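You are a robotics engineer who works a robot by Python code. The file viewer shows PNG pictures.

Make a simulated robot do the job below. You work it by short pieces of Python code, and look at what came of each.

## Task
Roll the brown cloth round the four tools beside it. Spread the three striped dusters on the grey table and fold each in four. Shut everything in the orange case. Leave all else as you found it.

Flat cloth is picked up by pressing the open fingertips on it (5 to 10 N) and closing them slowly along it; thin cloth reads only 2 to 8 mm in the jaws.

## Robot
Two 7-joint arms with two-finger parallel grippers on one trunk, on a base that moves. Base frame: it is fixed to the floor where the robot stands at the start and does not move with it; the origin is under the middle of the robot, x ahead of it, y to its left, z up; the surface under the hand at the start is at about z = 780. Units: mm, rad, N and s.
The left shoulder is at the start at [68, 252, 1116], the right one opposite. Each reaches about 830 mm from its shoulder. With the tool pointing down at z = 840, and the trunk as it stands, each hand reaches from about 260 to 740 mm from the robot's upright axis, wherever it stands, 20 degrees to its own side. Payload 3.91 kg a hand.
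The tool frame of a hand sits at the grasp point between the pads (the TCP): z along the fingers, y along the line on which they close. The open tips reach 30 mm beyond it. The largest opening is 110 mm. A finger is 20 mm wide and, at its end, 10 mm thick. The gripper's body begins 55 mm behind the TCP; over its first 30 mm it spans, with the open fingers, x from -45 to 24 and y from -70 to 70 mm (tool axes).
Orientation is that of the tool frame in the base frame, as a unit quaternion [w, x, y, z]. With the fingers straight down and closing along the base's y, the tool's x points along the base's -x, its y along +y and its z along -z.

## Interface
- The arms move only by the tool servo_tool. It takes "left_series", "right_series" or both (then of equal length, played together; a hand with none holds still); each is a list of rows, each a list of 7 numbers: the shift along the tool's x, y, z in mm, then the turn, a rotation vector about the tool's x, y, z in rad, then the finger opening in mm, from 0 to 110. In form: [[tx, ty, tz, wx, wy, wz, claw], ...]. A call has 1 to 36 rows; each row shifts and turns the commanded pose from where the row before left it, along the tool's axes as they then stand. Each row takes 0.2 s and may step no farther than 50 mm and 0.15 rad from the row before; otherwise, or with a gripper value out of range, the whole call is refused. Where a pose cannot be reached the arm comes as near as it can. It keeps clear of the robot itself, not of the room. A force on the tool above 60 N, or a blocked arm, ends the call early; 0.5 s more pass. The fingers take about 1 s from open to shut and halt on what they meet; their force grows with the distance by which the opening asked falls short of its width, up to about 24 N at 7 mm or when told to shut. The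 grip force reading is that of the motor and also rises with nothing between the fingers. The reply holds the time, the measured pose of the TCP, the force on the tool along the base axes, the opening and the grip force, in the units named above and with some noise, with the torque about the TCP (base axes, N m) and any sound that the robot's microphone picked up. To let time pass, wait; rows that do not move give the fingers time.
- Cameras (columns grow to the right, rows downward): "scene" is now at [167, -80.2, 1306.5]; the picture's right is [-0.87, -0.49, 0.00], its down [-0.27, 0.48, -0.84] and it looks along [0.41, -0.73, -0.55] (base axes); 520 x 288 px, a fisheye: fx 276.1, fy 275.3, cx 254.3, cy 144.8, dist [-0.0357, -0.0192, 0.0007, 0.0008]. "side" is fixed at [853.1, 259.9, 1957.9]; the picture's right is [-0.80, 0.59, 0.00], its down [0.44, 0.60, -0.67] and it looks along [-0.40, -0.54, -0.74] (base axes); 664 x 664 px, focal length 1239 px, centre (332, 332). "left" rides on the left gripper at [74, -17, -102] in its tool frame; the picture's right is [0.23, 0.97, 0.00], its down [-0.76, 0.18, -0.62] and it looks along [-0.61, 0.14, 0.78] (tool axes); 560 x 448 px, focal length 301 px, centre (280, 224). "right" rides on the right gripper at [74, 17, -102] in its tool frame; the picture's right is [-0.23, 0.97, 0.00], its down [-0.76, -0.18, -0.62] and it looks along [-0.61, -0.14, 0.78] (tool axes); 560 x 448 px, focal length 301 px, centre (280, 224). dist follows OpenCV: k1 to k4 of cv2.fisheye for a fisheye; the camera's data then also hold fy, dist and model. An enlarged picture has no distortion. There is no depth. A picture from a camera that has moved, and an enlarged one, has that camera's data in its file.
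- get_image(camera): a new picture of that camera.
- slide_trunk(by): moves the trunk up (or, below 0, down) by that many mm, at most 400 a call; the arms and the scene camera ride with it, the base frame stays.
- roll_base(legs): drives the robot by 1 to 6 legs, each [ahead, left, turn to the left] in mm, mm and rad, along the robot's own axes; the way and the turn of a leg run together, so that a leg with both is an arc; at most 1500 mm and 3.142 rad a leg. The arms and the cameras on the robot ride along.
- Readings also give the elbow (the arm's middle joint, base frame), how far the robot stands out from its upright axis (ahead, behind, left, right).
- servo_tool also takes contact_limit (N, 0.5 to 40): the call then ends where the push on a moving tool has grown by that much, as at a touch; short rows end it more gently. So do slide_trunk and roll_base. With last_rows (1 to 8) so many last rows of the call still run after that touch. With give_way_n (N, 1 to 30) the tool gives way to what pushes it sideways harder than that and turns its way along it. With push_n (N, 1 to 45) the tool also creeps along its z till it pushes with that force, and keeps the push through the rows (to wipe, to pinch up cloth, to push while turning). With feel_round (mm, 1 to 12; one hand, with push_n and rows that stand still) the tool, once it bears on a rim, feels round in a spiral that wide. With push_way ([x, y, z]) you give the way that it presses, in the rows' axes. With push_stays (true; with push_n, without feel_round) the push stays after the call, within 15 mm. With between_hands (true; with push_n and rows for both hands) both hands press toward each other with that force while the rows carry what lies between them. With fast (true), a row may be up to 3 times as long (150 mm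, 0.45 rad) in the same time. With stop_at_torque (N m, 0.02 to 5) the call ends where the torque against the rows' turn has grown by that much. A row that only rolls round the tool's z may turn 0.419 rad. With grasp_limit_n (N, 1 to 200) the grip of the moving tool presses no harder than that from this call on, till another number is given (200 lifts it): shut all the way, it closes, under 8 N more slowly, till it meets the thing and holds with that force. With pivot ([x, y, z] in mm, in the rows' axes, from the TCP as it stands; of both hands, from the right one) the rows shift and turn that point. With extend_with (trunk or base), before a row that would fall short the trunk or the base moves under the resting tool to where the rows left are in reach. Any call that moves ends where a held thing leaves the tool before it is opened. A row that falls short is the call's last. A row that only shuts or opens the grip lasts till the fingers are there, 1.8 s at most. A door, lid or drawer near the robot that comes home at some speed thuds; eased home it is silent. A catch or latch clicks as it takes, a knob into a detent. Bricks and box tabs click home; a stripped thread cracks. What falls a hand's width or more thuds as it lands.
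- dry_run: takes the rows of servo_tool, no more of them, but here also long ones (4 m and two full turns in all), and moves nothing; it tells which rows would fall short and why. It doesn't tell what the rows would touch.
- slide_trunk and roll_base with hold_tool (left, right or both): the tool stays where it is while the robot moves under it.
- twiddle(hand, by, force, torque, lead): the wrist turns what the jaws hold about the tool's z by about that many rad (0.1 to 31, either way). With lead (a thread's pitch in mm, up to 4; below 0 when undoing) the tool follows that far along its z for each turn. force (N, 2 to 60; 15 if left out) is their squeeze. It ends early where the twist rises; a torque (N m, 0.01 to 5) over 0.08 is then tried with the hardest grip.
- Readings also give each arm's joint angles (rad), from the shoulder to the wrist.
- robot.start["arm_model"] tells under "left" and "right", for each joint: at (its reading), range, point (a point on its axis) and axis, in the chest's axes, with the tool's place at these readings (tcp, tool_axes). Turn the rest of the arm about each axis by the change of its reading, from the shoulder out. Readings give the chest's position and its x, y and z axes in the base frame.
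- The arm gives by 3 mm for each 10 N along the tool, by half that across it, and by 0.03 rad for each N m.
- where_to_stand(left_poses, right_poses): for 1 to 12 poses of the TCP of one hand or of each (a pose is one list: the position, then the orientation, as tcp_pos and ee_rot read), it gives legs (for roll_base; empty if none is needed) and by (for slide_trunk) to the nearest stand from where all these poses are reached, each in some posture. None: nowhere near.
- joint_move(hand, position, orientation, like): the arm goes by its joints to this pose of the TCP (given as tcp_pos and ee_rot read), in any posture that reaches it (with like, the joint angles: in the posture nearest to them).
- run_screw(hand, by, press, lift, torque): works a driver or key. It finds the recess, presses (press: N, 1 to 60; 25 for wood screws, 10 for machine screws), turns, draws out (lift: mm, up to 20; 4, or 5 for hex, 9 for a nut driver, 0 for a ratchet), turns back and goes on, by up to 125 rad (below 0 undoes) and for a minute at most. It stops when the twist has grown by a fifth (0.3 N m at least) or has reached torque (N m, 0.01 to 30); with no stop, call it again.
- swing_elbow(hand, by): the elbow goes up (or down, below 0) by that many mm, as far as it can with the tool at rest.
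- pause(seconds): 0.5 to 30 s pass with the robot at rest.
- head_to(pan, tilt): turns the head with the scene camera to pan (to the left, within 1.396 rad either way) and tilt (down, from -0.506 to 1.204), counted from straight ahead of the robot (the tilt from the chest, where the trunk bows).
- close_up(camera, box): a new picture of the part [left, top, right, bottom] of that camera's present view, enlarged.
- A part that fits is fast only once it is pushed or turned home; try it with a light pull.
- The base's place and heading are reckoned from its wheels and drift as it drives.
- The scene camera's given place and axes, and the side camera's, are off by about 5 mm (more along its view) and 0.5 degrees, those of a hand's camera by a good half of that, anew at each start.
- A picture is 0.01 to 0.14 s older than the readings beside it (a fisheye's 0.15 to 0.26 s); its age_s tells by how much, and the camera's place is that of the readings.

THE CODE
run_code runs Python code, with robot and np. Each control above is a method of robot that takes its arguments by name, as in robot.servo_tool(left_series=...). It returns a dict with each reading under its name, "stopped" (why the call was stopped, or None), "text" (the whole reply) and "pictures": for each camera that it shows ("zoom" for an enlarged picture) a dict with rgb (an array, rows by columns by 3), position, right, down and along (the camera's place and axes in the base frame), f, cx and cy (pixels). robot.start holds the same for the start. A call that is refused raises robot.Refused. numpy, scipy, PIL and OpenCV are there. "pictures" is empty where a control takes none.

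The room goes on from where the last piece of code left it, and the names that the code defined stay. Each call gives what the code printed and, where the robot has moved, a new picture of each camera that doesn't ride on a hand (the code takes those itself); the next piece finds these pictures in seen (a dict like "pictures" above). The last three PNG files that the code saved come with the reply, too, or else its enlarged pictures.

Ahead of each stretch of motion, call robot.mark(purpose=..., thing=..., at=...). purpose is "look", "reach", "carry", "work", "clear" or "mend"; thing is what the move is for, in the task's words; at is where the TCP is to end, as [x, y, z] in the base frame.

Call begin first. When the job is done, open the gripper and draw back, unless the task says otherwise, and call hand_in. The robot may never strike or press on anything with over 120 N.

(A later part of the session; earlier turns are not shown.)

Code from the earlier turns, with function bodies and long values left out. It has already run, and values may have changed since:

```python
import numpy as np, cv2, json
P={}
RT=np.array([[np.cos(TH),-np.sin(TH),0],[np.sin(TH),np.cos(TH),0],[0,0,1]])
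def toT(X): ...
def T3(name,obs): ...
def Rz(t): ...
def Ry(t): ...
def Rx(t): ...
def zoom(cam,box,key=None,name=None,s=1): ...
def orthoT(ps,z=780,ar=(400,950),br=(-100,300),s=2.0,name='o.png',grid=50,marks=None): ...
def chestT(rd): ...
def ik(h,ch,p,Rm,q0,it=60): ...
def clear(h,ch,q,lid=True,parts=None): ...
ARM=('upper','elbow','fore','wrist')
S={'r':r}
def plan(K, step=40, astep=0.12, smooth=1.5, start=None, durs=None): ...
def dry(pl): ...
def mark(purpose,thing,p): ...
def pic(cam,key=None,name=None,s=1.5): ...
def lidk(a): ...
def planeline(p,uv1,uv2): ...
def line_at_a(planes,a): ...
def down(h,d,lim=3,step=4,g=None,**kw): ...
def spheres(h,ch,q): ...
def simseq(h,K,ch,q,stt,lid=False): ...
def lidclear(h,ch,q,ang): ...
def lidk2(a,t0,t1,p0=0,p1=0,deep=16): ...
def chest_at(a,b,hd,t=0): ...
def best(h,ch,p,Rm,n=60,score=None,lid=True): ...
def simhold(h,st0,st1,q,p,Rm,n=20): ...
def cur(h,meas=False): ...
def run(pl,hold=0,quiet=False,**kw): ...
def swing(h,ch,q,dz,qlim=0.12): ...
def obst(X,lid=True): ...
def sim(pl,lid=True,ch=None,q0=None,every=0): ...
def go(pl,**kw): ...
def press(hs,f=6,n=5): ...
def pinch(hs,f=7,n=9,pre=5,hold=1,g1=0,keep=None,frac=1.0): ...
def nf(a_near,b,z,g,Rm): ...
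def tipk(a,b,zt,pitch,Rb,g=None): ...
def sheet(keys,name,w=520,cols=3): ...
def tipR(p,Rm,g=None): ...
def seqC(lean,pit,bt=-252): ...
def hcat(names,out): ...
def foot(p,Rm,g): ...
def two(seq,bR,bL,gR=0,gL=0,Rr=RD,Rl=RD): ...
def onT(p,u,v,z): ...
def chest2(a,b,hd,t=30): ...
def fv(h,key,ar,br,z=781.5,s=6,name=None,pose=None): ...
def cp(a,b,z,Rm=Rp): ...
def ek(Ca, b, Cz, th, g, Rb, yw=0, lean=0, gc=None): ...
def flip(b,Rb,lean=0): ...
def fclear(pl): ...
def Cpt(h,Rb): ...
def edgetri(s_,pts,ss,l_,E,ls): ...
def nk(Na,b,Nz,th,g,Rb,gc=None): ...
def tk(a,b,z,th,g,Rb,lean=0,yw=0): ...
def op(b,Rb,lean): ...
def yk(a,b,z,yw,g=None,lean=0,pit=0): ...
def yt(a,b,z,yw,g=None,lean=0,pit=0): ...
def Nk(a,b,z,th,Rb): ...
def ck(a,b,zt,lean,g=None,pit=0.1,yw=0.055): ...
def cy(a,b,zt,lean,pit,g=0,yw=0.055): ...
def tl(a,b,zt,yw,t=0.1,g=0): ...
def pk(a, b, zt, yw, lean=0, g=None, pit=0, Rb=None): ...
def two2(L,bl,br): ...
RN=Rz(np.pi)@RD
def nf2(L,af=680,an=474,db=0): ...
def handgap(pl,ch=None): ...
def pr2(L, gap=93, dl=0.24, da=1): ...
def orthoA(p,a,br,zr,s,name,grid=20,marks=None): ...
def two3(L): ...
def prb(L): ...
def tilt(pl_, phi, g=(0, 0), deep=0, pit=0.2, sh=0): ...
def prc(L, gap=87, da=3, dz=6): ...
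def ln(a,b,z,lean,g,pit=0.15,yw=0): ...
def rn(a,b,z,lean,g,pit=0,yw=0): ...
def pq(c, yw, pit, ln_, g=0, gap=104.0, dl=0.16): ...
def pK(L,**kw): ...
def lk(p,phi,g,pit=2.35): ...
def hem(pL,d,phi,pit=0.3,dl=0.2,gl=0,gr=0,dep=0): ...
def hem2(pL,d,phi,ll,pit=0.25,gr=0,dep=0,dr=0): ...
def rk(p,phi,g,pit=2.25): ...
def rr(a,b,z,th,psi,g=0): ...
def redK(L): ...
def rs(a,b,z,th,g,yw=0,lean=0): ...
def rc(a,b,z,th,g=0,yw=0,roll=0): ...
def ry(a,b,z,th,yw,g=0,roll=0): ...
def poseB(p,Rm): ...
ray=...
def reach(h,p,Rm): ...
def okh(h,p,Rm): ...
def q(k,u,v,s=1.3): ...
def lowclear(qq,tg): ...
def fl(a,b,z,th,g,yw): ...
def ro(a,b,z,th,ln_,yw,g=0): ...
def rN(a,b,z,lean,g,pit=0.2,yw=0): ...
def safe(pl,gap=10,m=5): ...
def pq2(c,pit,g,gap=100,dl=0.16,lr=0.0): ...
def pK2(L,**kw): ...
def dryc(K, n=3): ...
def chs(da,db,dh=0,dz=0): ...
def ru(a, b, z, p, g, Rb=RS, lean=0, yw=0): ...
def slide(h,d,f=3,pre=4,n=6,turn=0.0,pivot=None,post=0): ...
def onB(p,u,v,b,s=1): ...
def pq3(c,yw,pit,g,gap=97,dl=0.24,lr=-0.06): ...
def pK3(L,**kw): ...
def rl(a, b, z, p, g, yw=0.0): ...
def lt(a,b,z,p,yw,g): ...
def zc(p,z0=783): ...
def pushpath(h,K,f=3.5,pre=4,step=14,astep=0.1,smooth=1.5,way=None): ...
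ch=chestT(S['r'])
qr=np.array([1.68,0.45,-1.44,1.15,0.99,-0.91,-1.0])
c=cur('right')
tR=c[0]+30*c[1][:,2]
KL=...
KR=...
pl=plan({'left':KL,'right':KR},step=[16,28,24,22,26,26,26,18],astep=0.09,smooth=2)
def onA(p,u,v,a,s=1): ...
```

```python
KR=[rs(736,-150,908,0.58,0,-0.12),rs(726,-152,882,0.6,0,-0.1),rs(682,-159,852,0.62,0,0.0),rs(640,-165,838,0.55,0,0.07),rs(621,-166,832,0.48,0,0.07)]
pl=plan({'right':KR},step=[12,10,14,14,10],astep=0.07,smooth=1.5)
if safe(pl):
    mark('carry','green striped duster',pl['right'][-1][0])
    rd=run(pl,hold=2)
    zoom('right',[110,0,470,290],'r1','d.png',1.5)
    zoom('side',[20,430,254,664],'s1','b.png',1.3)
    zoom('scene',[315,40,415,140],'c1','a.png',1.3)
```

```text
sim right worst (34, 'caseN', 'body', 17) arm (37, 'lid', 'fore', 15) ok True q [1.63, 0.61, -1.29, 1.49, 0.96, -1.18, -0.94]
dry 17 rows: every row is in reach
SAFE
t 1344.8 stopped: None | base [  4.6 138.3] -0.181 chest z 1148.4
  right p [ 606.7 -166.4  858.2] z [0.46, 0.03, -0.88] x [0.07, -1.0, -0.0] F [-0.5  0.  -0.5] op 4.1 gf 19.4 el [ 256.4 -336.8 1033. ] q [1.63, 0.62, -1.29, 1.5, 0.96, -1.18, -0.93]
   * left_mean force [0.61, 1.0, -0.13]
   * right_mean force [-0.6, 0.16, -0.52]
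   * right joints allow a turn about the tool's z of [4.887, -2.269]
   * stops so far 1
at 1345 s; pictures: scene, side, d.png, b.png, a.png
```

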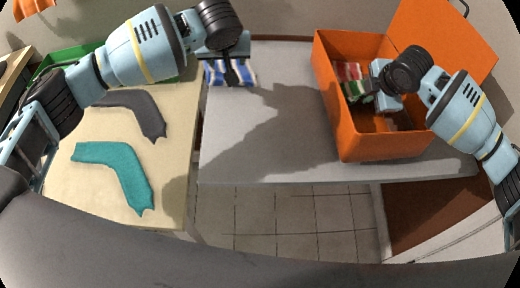

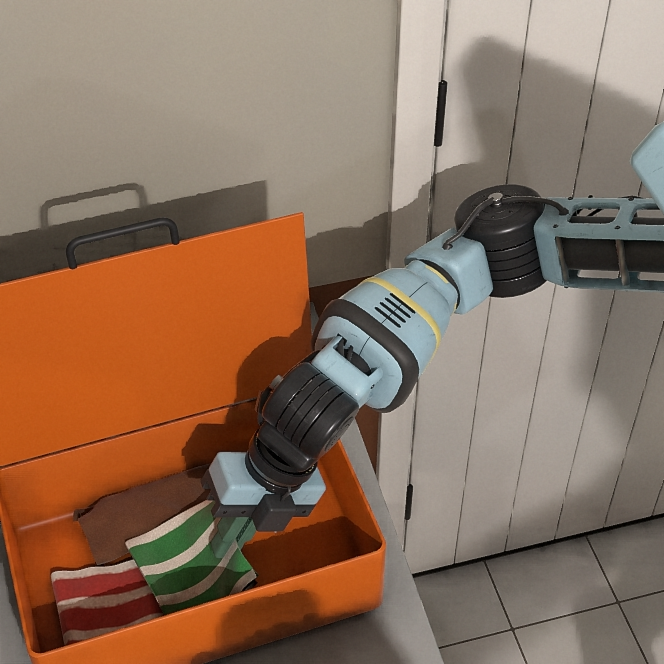

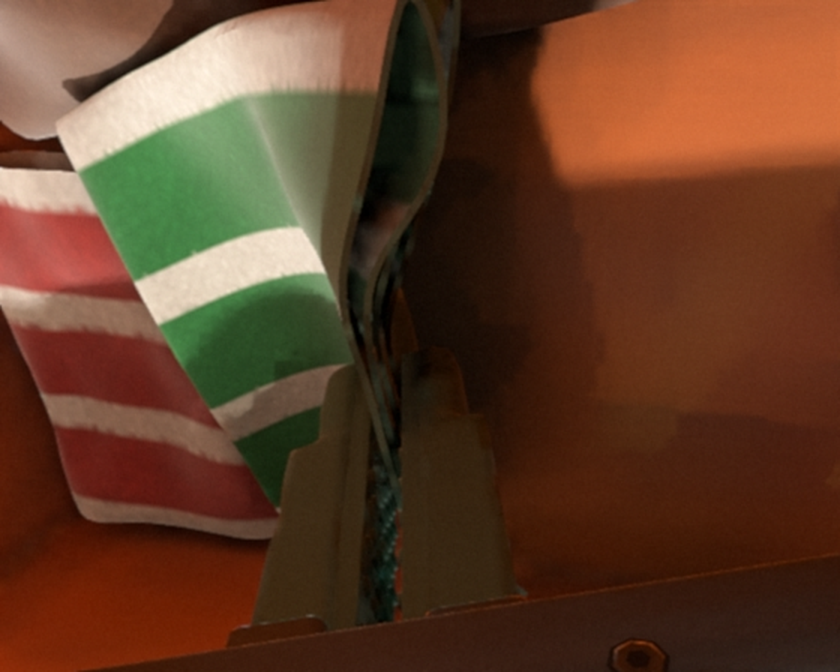

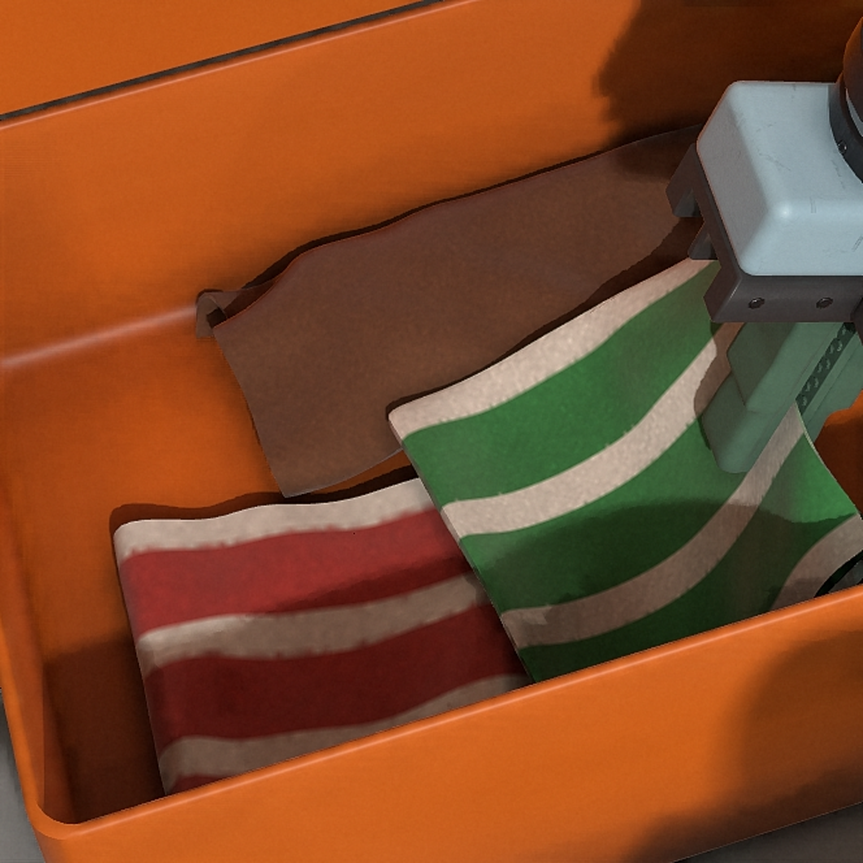

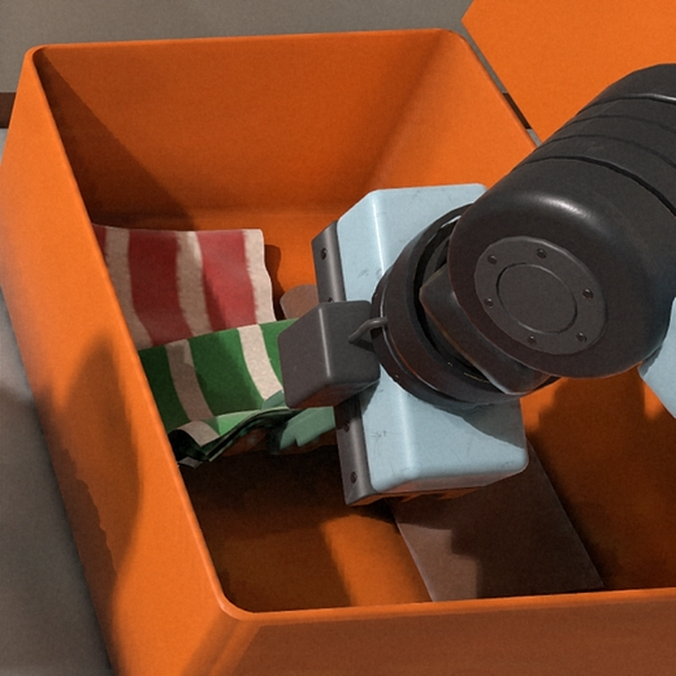

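```python
zoom('scene',[338,85,374,115],'c1','a.png',1.6)
zoom('side',[190,530,280,620],'s1','b.png',1.2)
zoom('right',[240,0,360,140],'r1','d.png',1.4)
```

```text
at 1345 s; pictures: a.png, b.png, d.png
```

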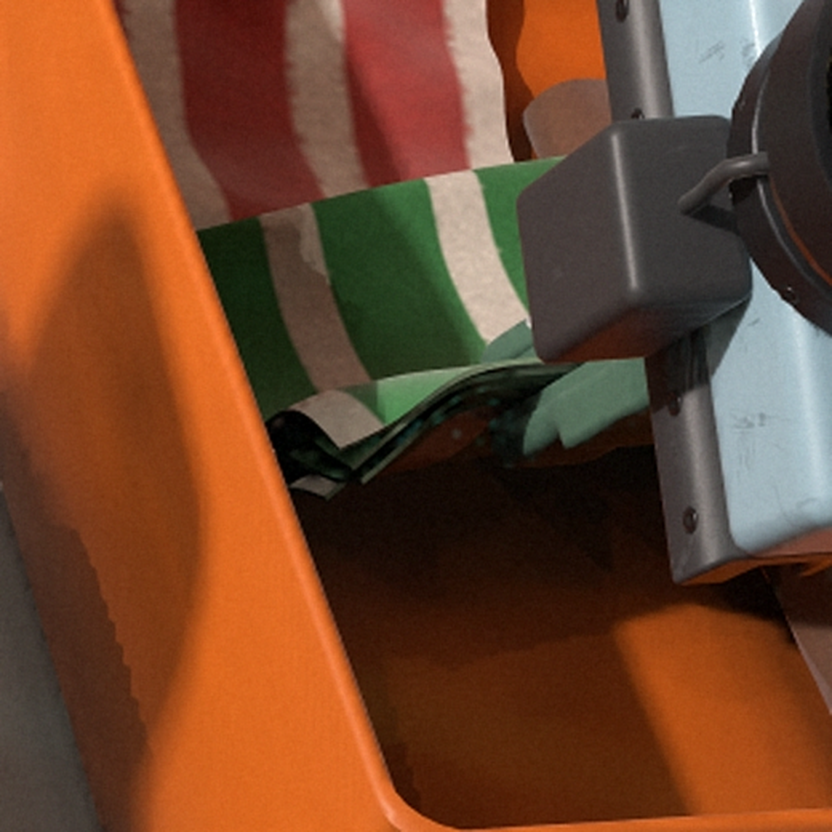

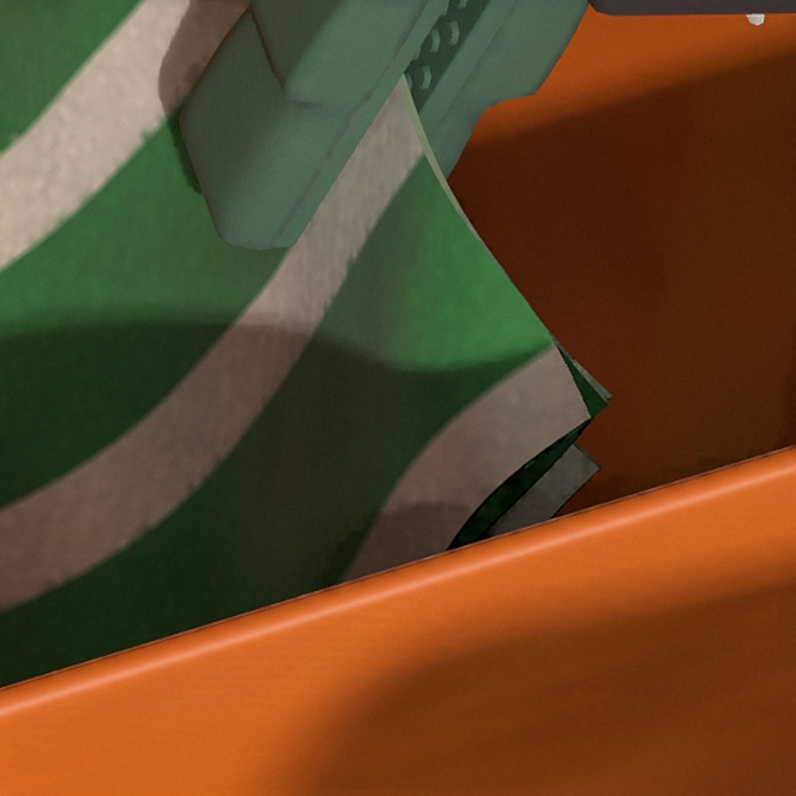

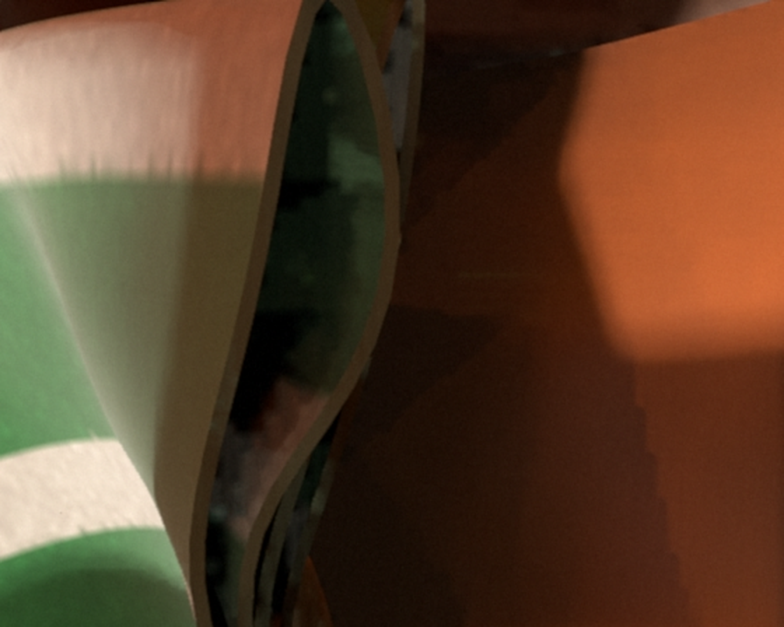

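```python
KR=[rs(621,-154,820,0.48,0,0.07),rs(622,-151,797,0.47,0,0.07),rs(622,-151,798,0.45,16,0.07),rs(610,-152,806,0.38,18,0.07),rs(599,-152,826,0.33,20,0.07),rs(596,-150,870,0.33,24,0.07),rs(585,-140,945,0.4,30,0.06)]
pl=plan({'right':KR},step=[8,8,5,6,8,16,24],astep=0.06,smooth=1.0,durs=[0,0,3,0,0,0,0])
if safe(pl):
    mark('clear','green striped duster',pl['right'][-1][0])
    rd=run(pl,hold=1)
    pic('right','r0','d.png',1.5)
    zoom('side',[20,430,254,664],'s1','b.png',1.3)
    zoom('scene',[315,40,415,140],'c1','a.png',1.3)
```

```text
sim right worst (18, 'caseL', 'body', 6) arm (38, 'lid', 'fore', 0) ok True q [1.8, 0.62, -1.22, 1.66, 1.13, -1.5, -0.85]
dry 20 rows: every row is in reach
SAFE
t 1349.3 stopped: None | base [  4.6 138.3] -0.181 chest z 1149.0
  right p [ 573.8 -141.1  973.4] z [0.39, 0.02, -0.92] x [0.06, -1.0, -0.0] F [-0.8 -0.1 -0.1] op 29.2 gf 0.1 el [ 270.3 -340.3 1083.1] q [1.8, 0.62, -1.21, 1.66, 1.13, -1.5, -0.85]
   * right joints allow a turn about the tool's z of [4.363, -2.269]
   * stops so far 1
at 1349 s; pictures: scene, side, d.png, b.png, a.png
```

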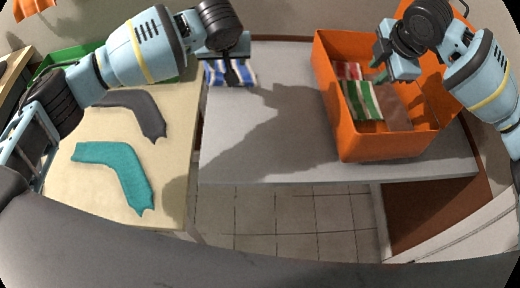

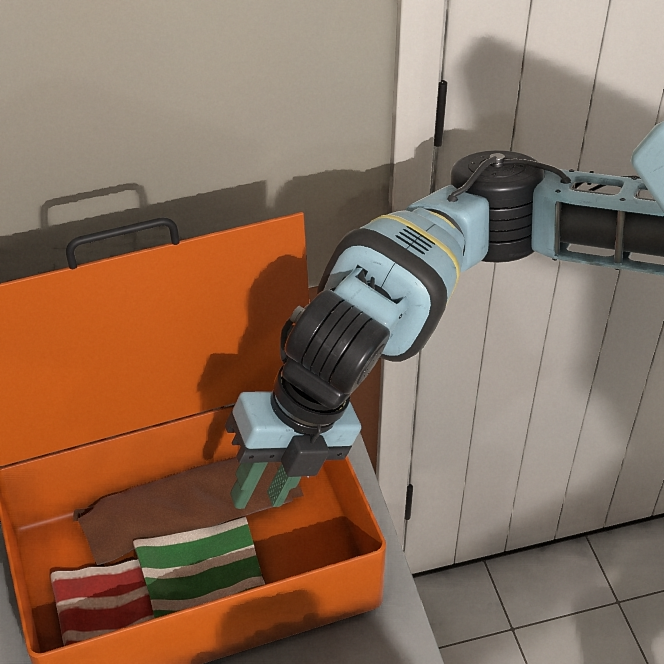

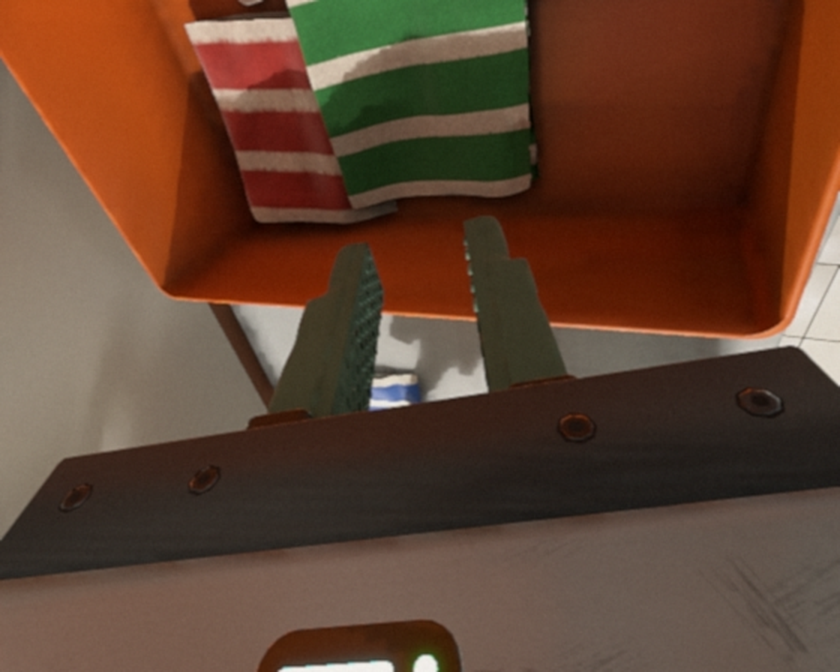

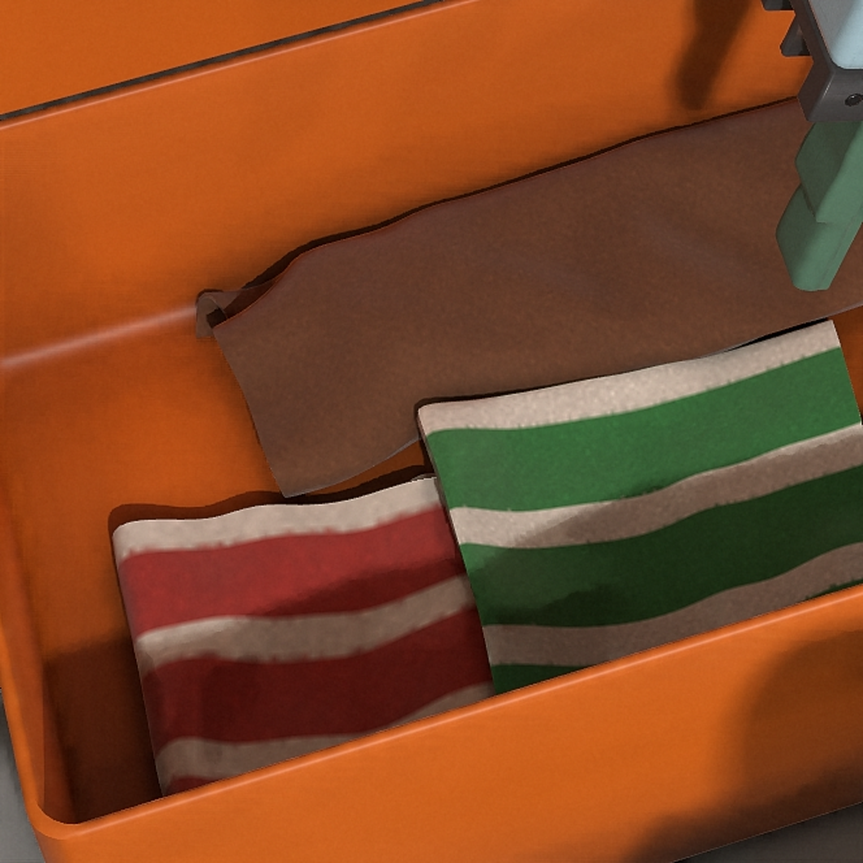

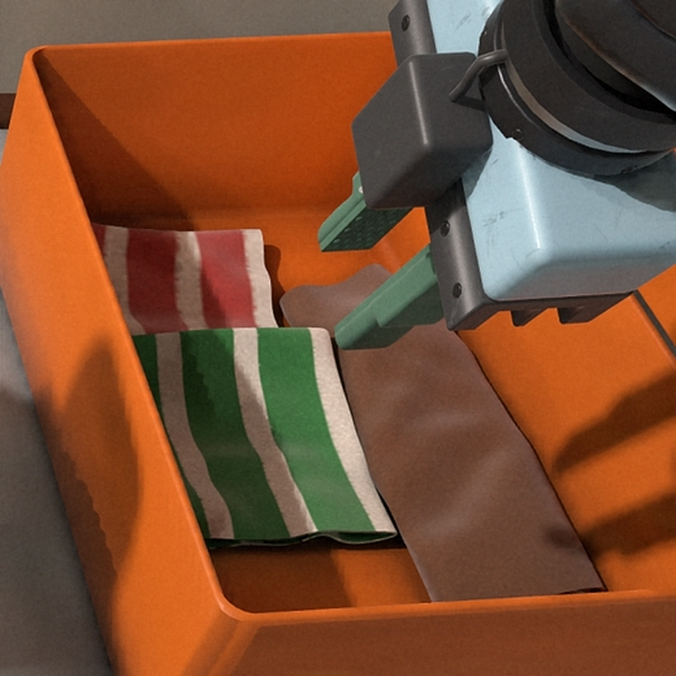

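```python
pic('left','l0','c.png',1.5)
zoom('scene',[195,45,270,100],'c1','a.png',1.5)
orthoT(P['c1'],790,(670,880),(70,260),4,'b.png',10)
```

```text
at 1349 s; pictures: c.png, a.png, b.png
```

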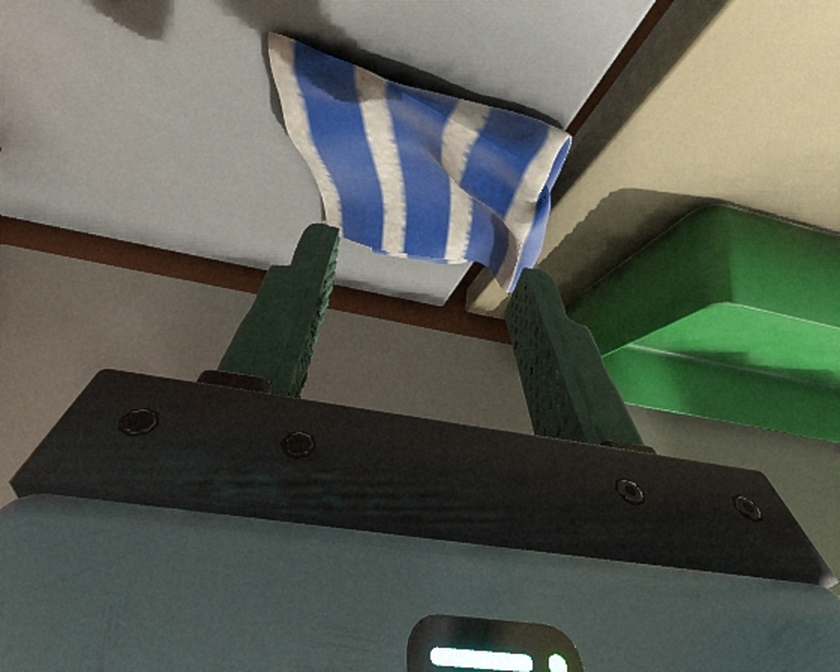

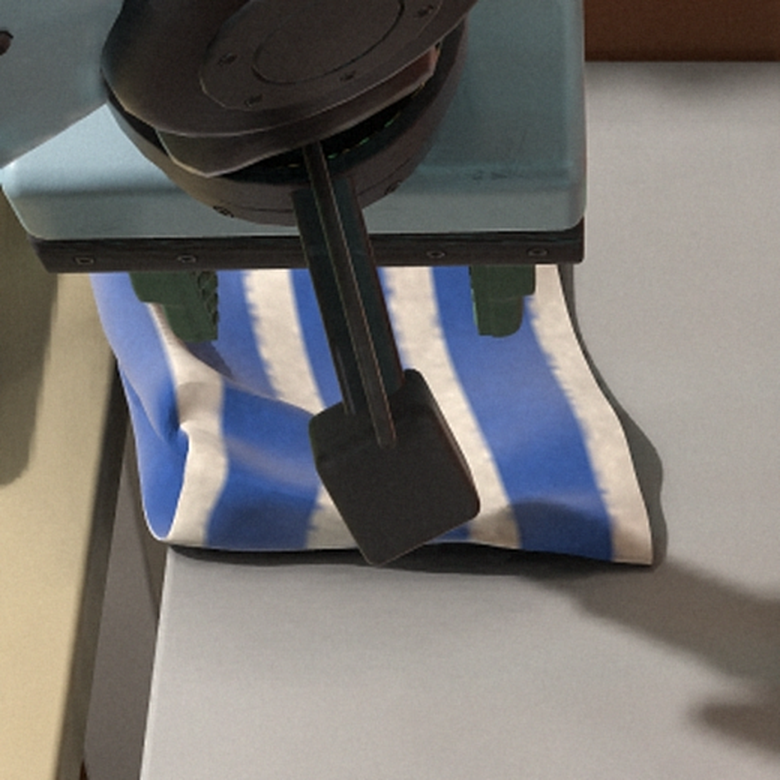

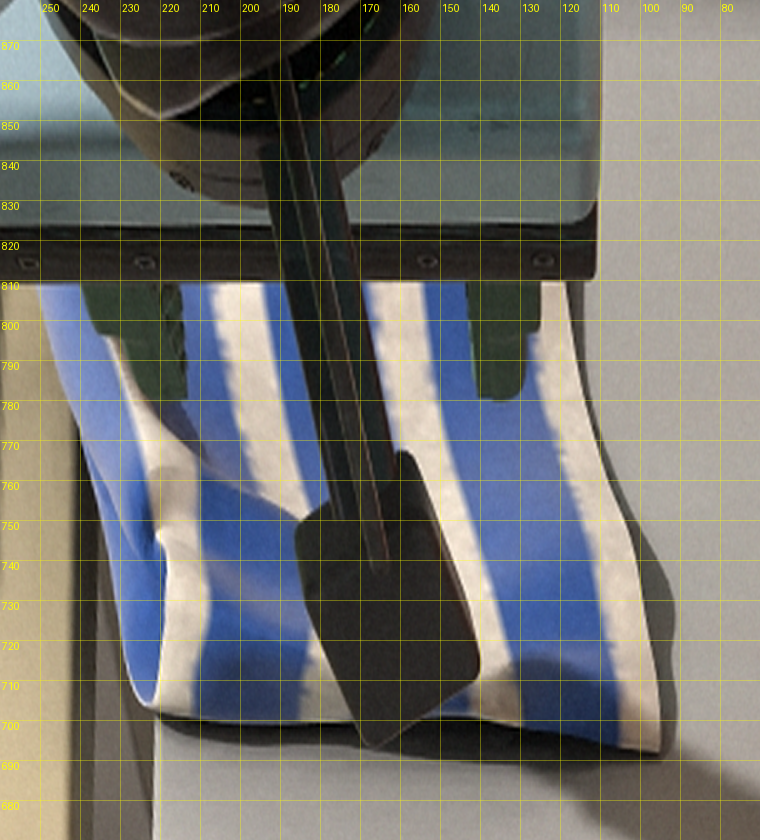

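```python
pl0=plan({'left':[lt(755,168,825,0.55,np.pi,52),lt(766,166,zc(0.55)+2,0.55,np.pi,52)],'right':[rs(545,-130,970,0.5,44,0.04),rs(520,-125,975,0.55,50,0.03)]},step=[20,10],smooth=1)
KL=[lt(690,140,zc(0.35)+2,0.35,np.pi-0.05,52),lt(620,105,zc(0.1)+2,0.1,np.pi-0.3,52),lt(585,88,zc(0)+2,0.0,np.pi-0.7,52)]
plx=plan({'left':[pl0['left'][-1]]+KL+[lt(560,75,783,0,1.2,52),lt(520,68,783,0,0,52)]},step=22,astep=0.14)
plx['right']=[pl0['right'][-1]]*len(plx['left']);sim({'left':plx['left']});handgap(plx)
if dry({'left':plx['left']}) and safe(pl0):
    mark('work','blue striped duster',(585,88,813))
    rd=run(pl0,quiet=True)
    rd=pushpath('left',KL,f=4,pre=5,step=14,astep=0.1)
    pic('left','l0','c.png',1.5)
    zoom('scene',[190,60,330,200],'c1','a.png',1.4)
```

```text
sim left worst (66, 'table', 'cam', 6) arm (130, 'caseL', 'wrist', 33) ok True q [1.75, 0.23, -1.59, 1.42, 1.31, -1.45, -1.75]
 hand gap (112, 34, 'wrist', 'body')
dry 34 rows: every row is in reach
 sim left worst (61, 'table', 'cam', 8) arm (140, 'table', 'fore', 8) ok True q [1.66, 0.26, -1.36, 0.95, 0.76, -1.11, 0.98]
 sim right worst (69, 'lid', 'fore', 0) arm (69, 'lid', 'fore', 0) ok True q [1.77, 0.76, -1.18, 2.06, 1.03, -1.54, -0.59]
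 hand gap (211, 0, 'wrist', 'body')
dry 8 rows: every row is in reach
SAFE
t 1356.0 stopped: None | base [  4.6 138.3] -0.181 chest z 1148.9
  left p [592.7  87.  811.4] z [0.01, -0.0, -1.0] x [-0.77, 0.64, -0.01] F [0.2 0.3 3. ] op 51.3 gf 0.0 el [ 423.4  347.  1014.9] q [1.62, 0.18, -1.3, 1.13, 1.12, -1.56, 0.39]
   * left joints allow a turn about the tool's z of [3.316, -3.142]
   * stops so far 1
at 1356 s; pictures: scene, side, c.png, a.png
```

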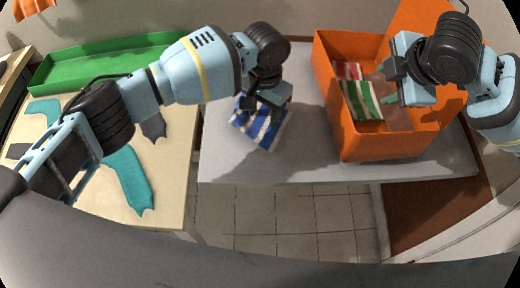

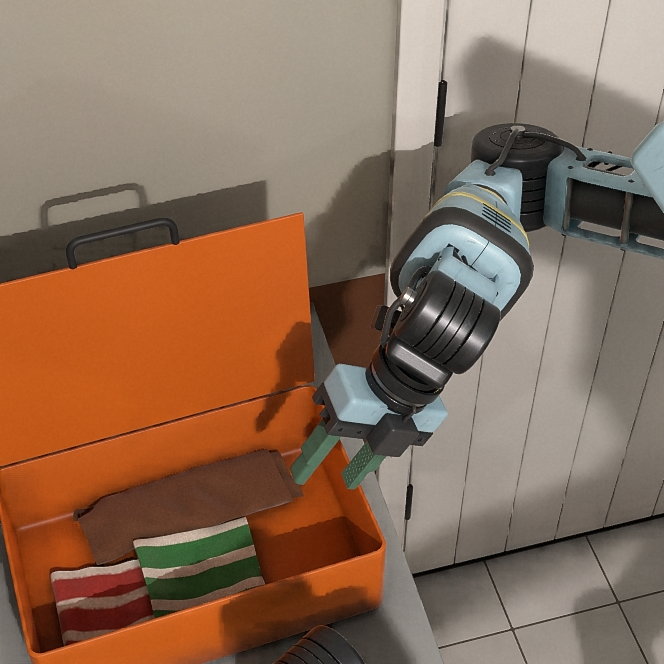

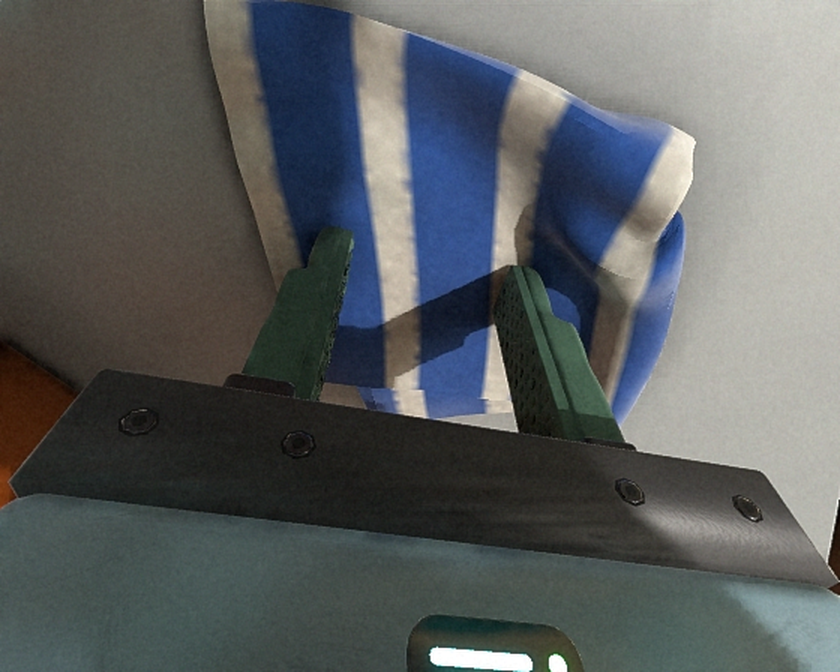

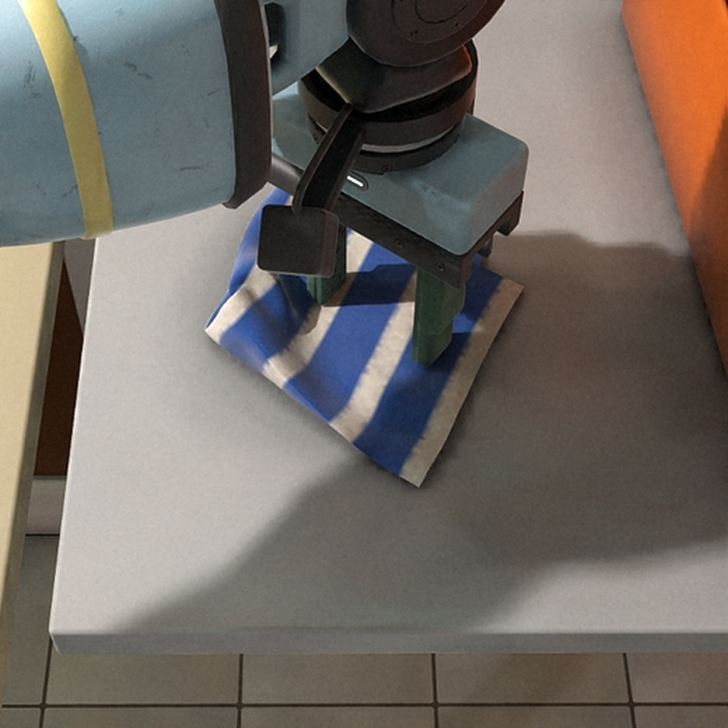

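```python
z0=cur('left',True)[0][2]-30
KL=[lt(565,80,z0,0,1.7,52),lt(540,75,z0,0,0.8,52),lt(512,72,z0,0,0.0,52)]
mark('work','blue striped duster',(512,72,811))
rd=pushpath('left',KL,f=3.5,pre=1,step=14,astep=0.125,smooth=2)
pic('left','l0','c.png',1.5)
zoom('scene',[230,125,315,195],'c1','a.png',1.8)
zoom('scene',[220,110,330,220],'c2');orthoT(P['c2'],786,(410,610),(-20,180),4,'b.png',10)
```

```text
t 1360.9 stopped: None | base [  4.6 138.3] -0.181 chest z 1148.9
  left p [511.3  71.7 811.2] z [0.0, 0.01, -1.0] x [1.0, -0.0, 0.0] F [-0.4  0.2  4.6] op 51.3 gf 0.0 el [ 429.8  366.6 1029. ] q [1.68, 0.24, -1.51, 1.46, 1.24, -1.52, -1.75]
   * left joints allow a turn about the tool's z of [1.222, -5.061]
   * stops so far 1
at 1361 s; pictures: scene, side, c.png, a.png, b.png
```

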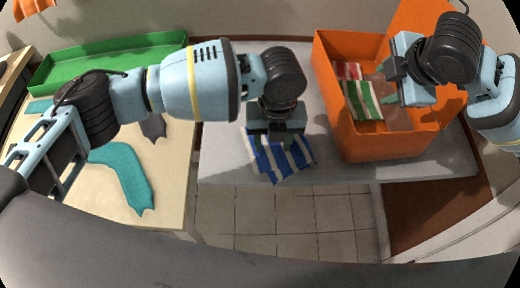

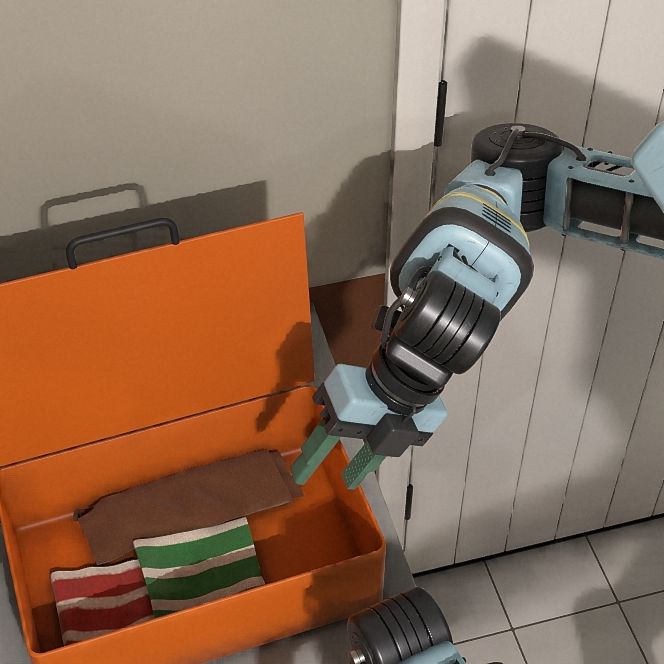

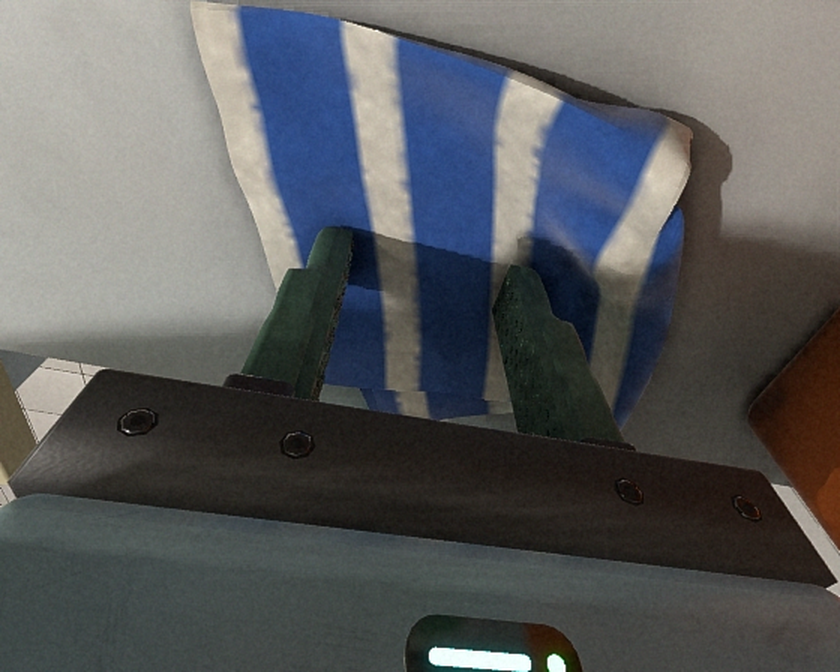

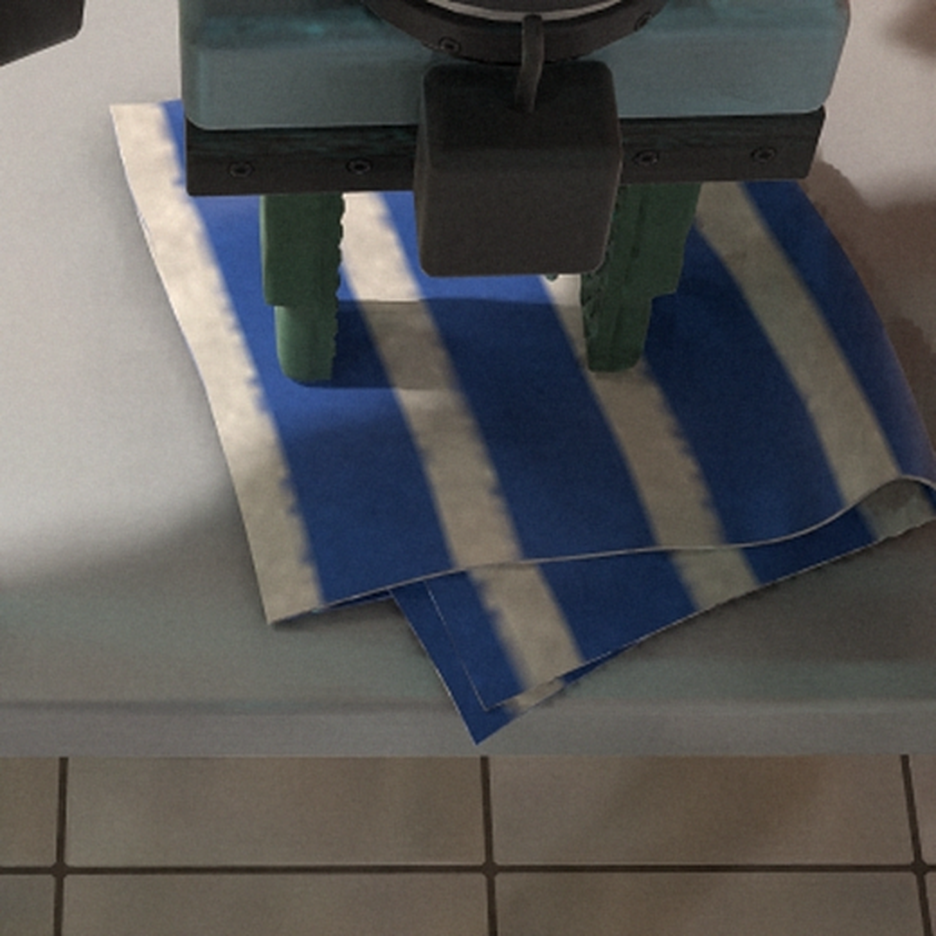

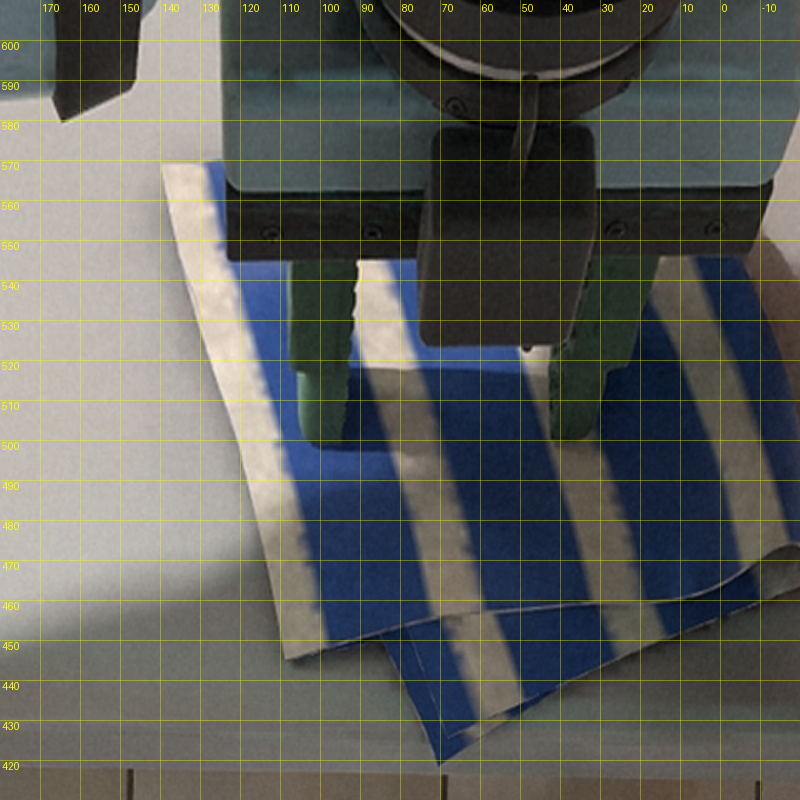

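```python
def lr_(a,b,z,p,roll,g,lean=0,yw=0): return tipR((a,b,z),Rz(yw)@Ry(-p)@Rx(-lean)@Rz(roll)@RN,g)   # roll: 0 RN, +pi/2 RM, -pi/2 RS
for Wb in (20,50,80):
  for p in (1.15,1.0):
    K={'left':[lr_(452,Wb+54,783,0,1.32,52),lr_(440,Wb+54,850,0.2,0.3,40),lr_(400,Wb+40,850,0.7,-1.0,30),lr_(395,Wb+14,795,p,-np.pi/2,30),lr_(420,Wb+14,790,p,-np.pi/2,30),lr_(430,Wb+40,850,0.85,-1.0,0),lr_(450,Wb+110,890,0.6,0,0)]}
    pl=plan(K,step=60,astep=0.22,smooth=0);print('--',Wb,p);sim(plan(K));dry(pl)
```

```text
-- 20 1.15
 sim left worst (83, 'table', 'body', 0) arm (130, 'caseL', 'wrist', 0) ok True q [1.91, 0.39, -1.7, 2.26, 0.83, -1.79, -1.13]
dry 29 rows: every row is in reach
-- 20 1.0
 sim left worst (83, 'table', 'body', 0) arm (130, 'caseL', 'wrist', 0) ok True q [1.9, 0.39, -1.69, 2.26, 0.83, -1.79, -1.13]
dry 28 rows: every row is in reach
-- 50 1.15
 sim left worst (83, 'table', 'body', 0) arm (130, 'caseL', 'wrist', 0) ok True q [1.9, 0.49, -1.7, 2.33, 0.81, -1.78, -1.14]
dry 29 rows: every row is in reach
-- 50 1.0
 sim left worst (83, 'table', 'body', 0) arm (130, 'caseL', 'wrist', 0) ok True q [1.89, 0.49, -1.69, 2.33, 0.81, -1.79, -1.15]
dry 28 rows: every row is in reach
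-- 80 1.15
 sim left worst (83, 'table', 'body', 0) arm (130, 'caseL', 'wrist', 0) ok True q [1.96, 0.59, -1.77, 2.4, 0.81, -1.72, -1.13]
dry 29 rows: every row is in reach
-- 80 1.0
 sim left worst (83, 'table', 'body', 0) arm (130, 'caseL', 'wrist', 0) ok True q [1.88, 0.6, -1.69, 2.4, 0.78, -1.77, -1.18]
dry 28 rows: every row is in reach
at 1361 s; pictures: scene, side
```

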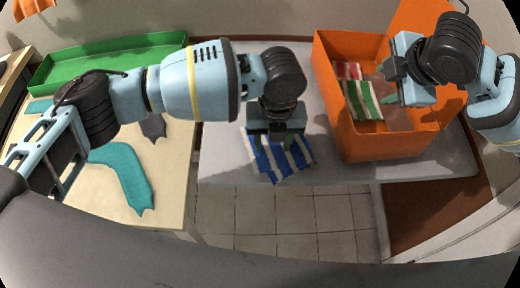

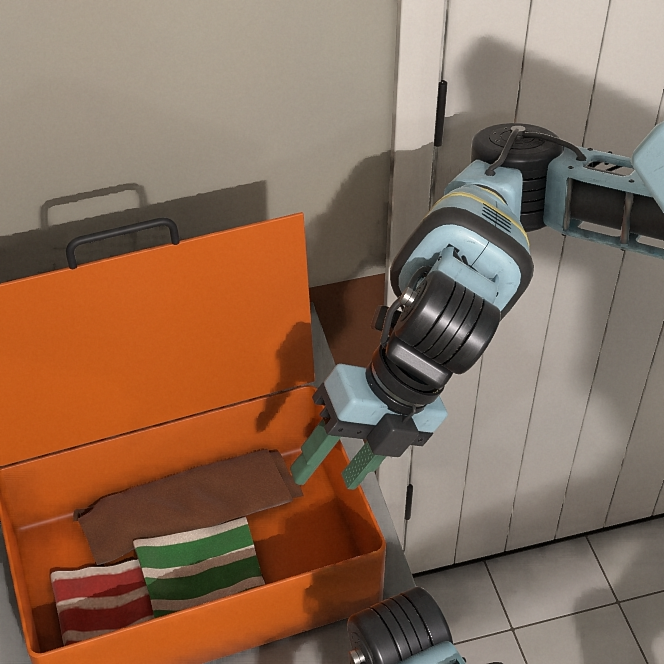

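```python
z0=cur('left',True)[0][2]-30
KL=[lt(495,76,z0,0,0.7,52),lt(470,79,z0,0,1.32,52),lt(454,79,z0,0,1.32,52)]
mark('mend','blue striped duster',(454,79,811))
rd=pushpath('left',KL,f=3.5,pre=1,step=8,astep=0.12,smooth=1.5)
pic('left','l0','c.png',1.5)
zoom('scene',[235,135,320,205],'c1','a.png',1.8)
zoom('scene',[220,110,330,220],'c2');orthoT(P['c2'],786,(370,570),(-30,170),4,'b.png',10)
```

```text
t 1364.5 stopped: None | base [  4.6 138.3] -0.181 chest z 1148.8
  left p [453.4  79.5 811.6] z [-0.0, -0.0, -1.0] x [0.25, 0.97, -0.0] F [-0.5  0.   2. ] op 51.3 gf 0.0 el [409.2 384.4 982. ] q [1.51, 0.28, -1.35, 1.7, 1.08, -1.68, -0.31]
   * left joints allow a turn about the tool's z of [2.793, -3.491]
   * stops so far 1
at 1365 s; pictures: scene, side, c.png, a.png, b.png
```

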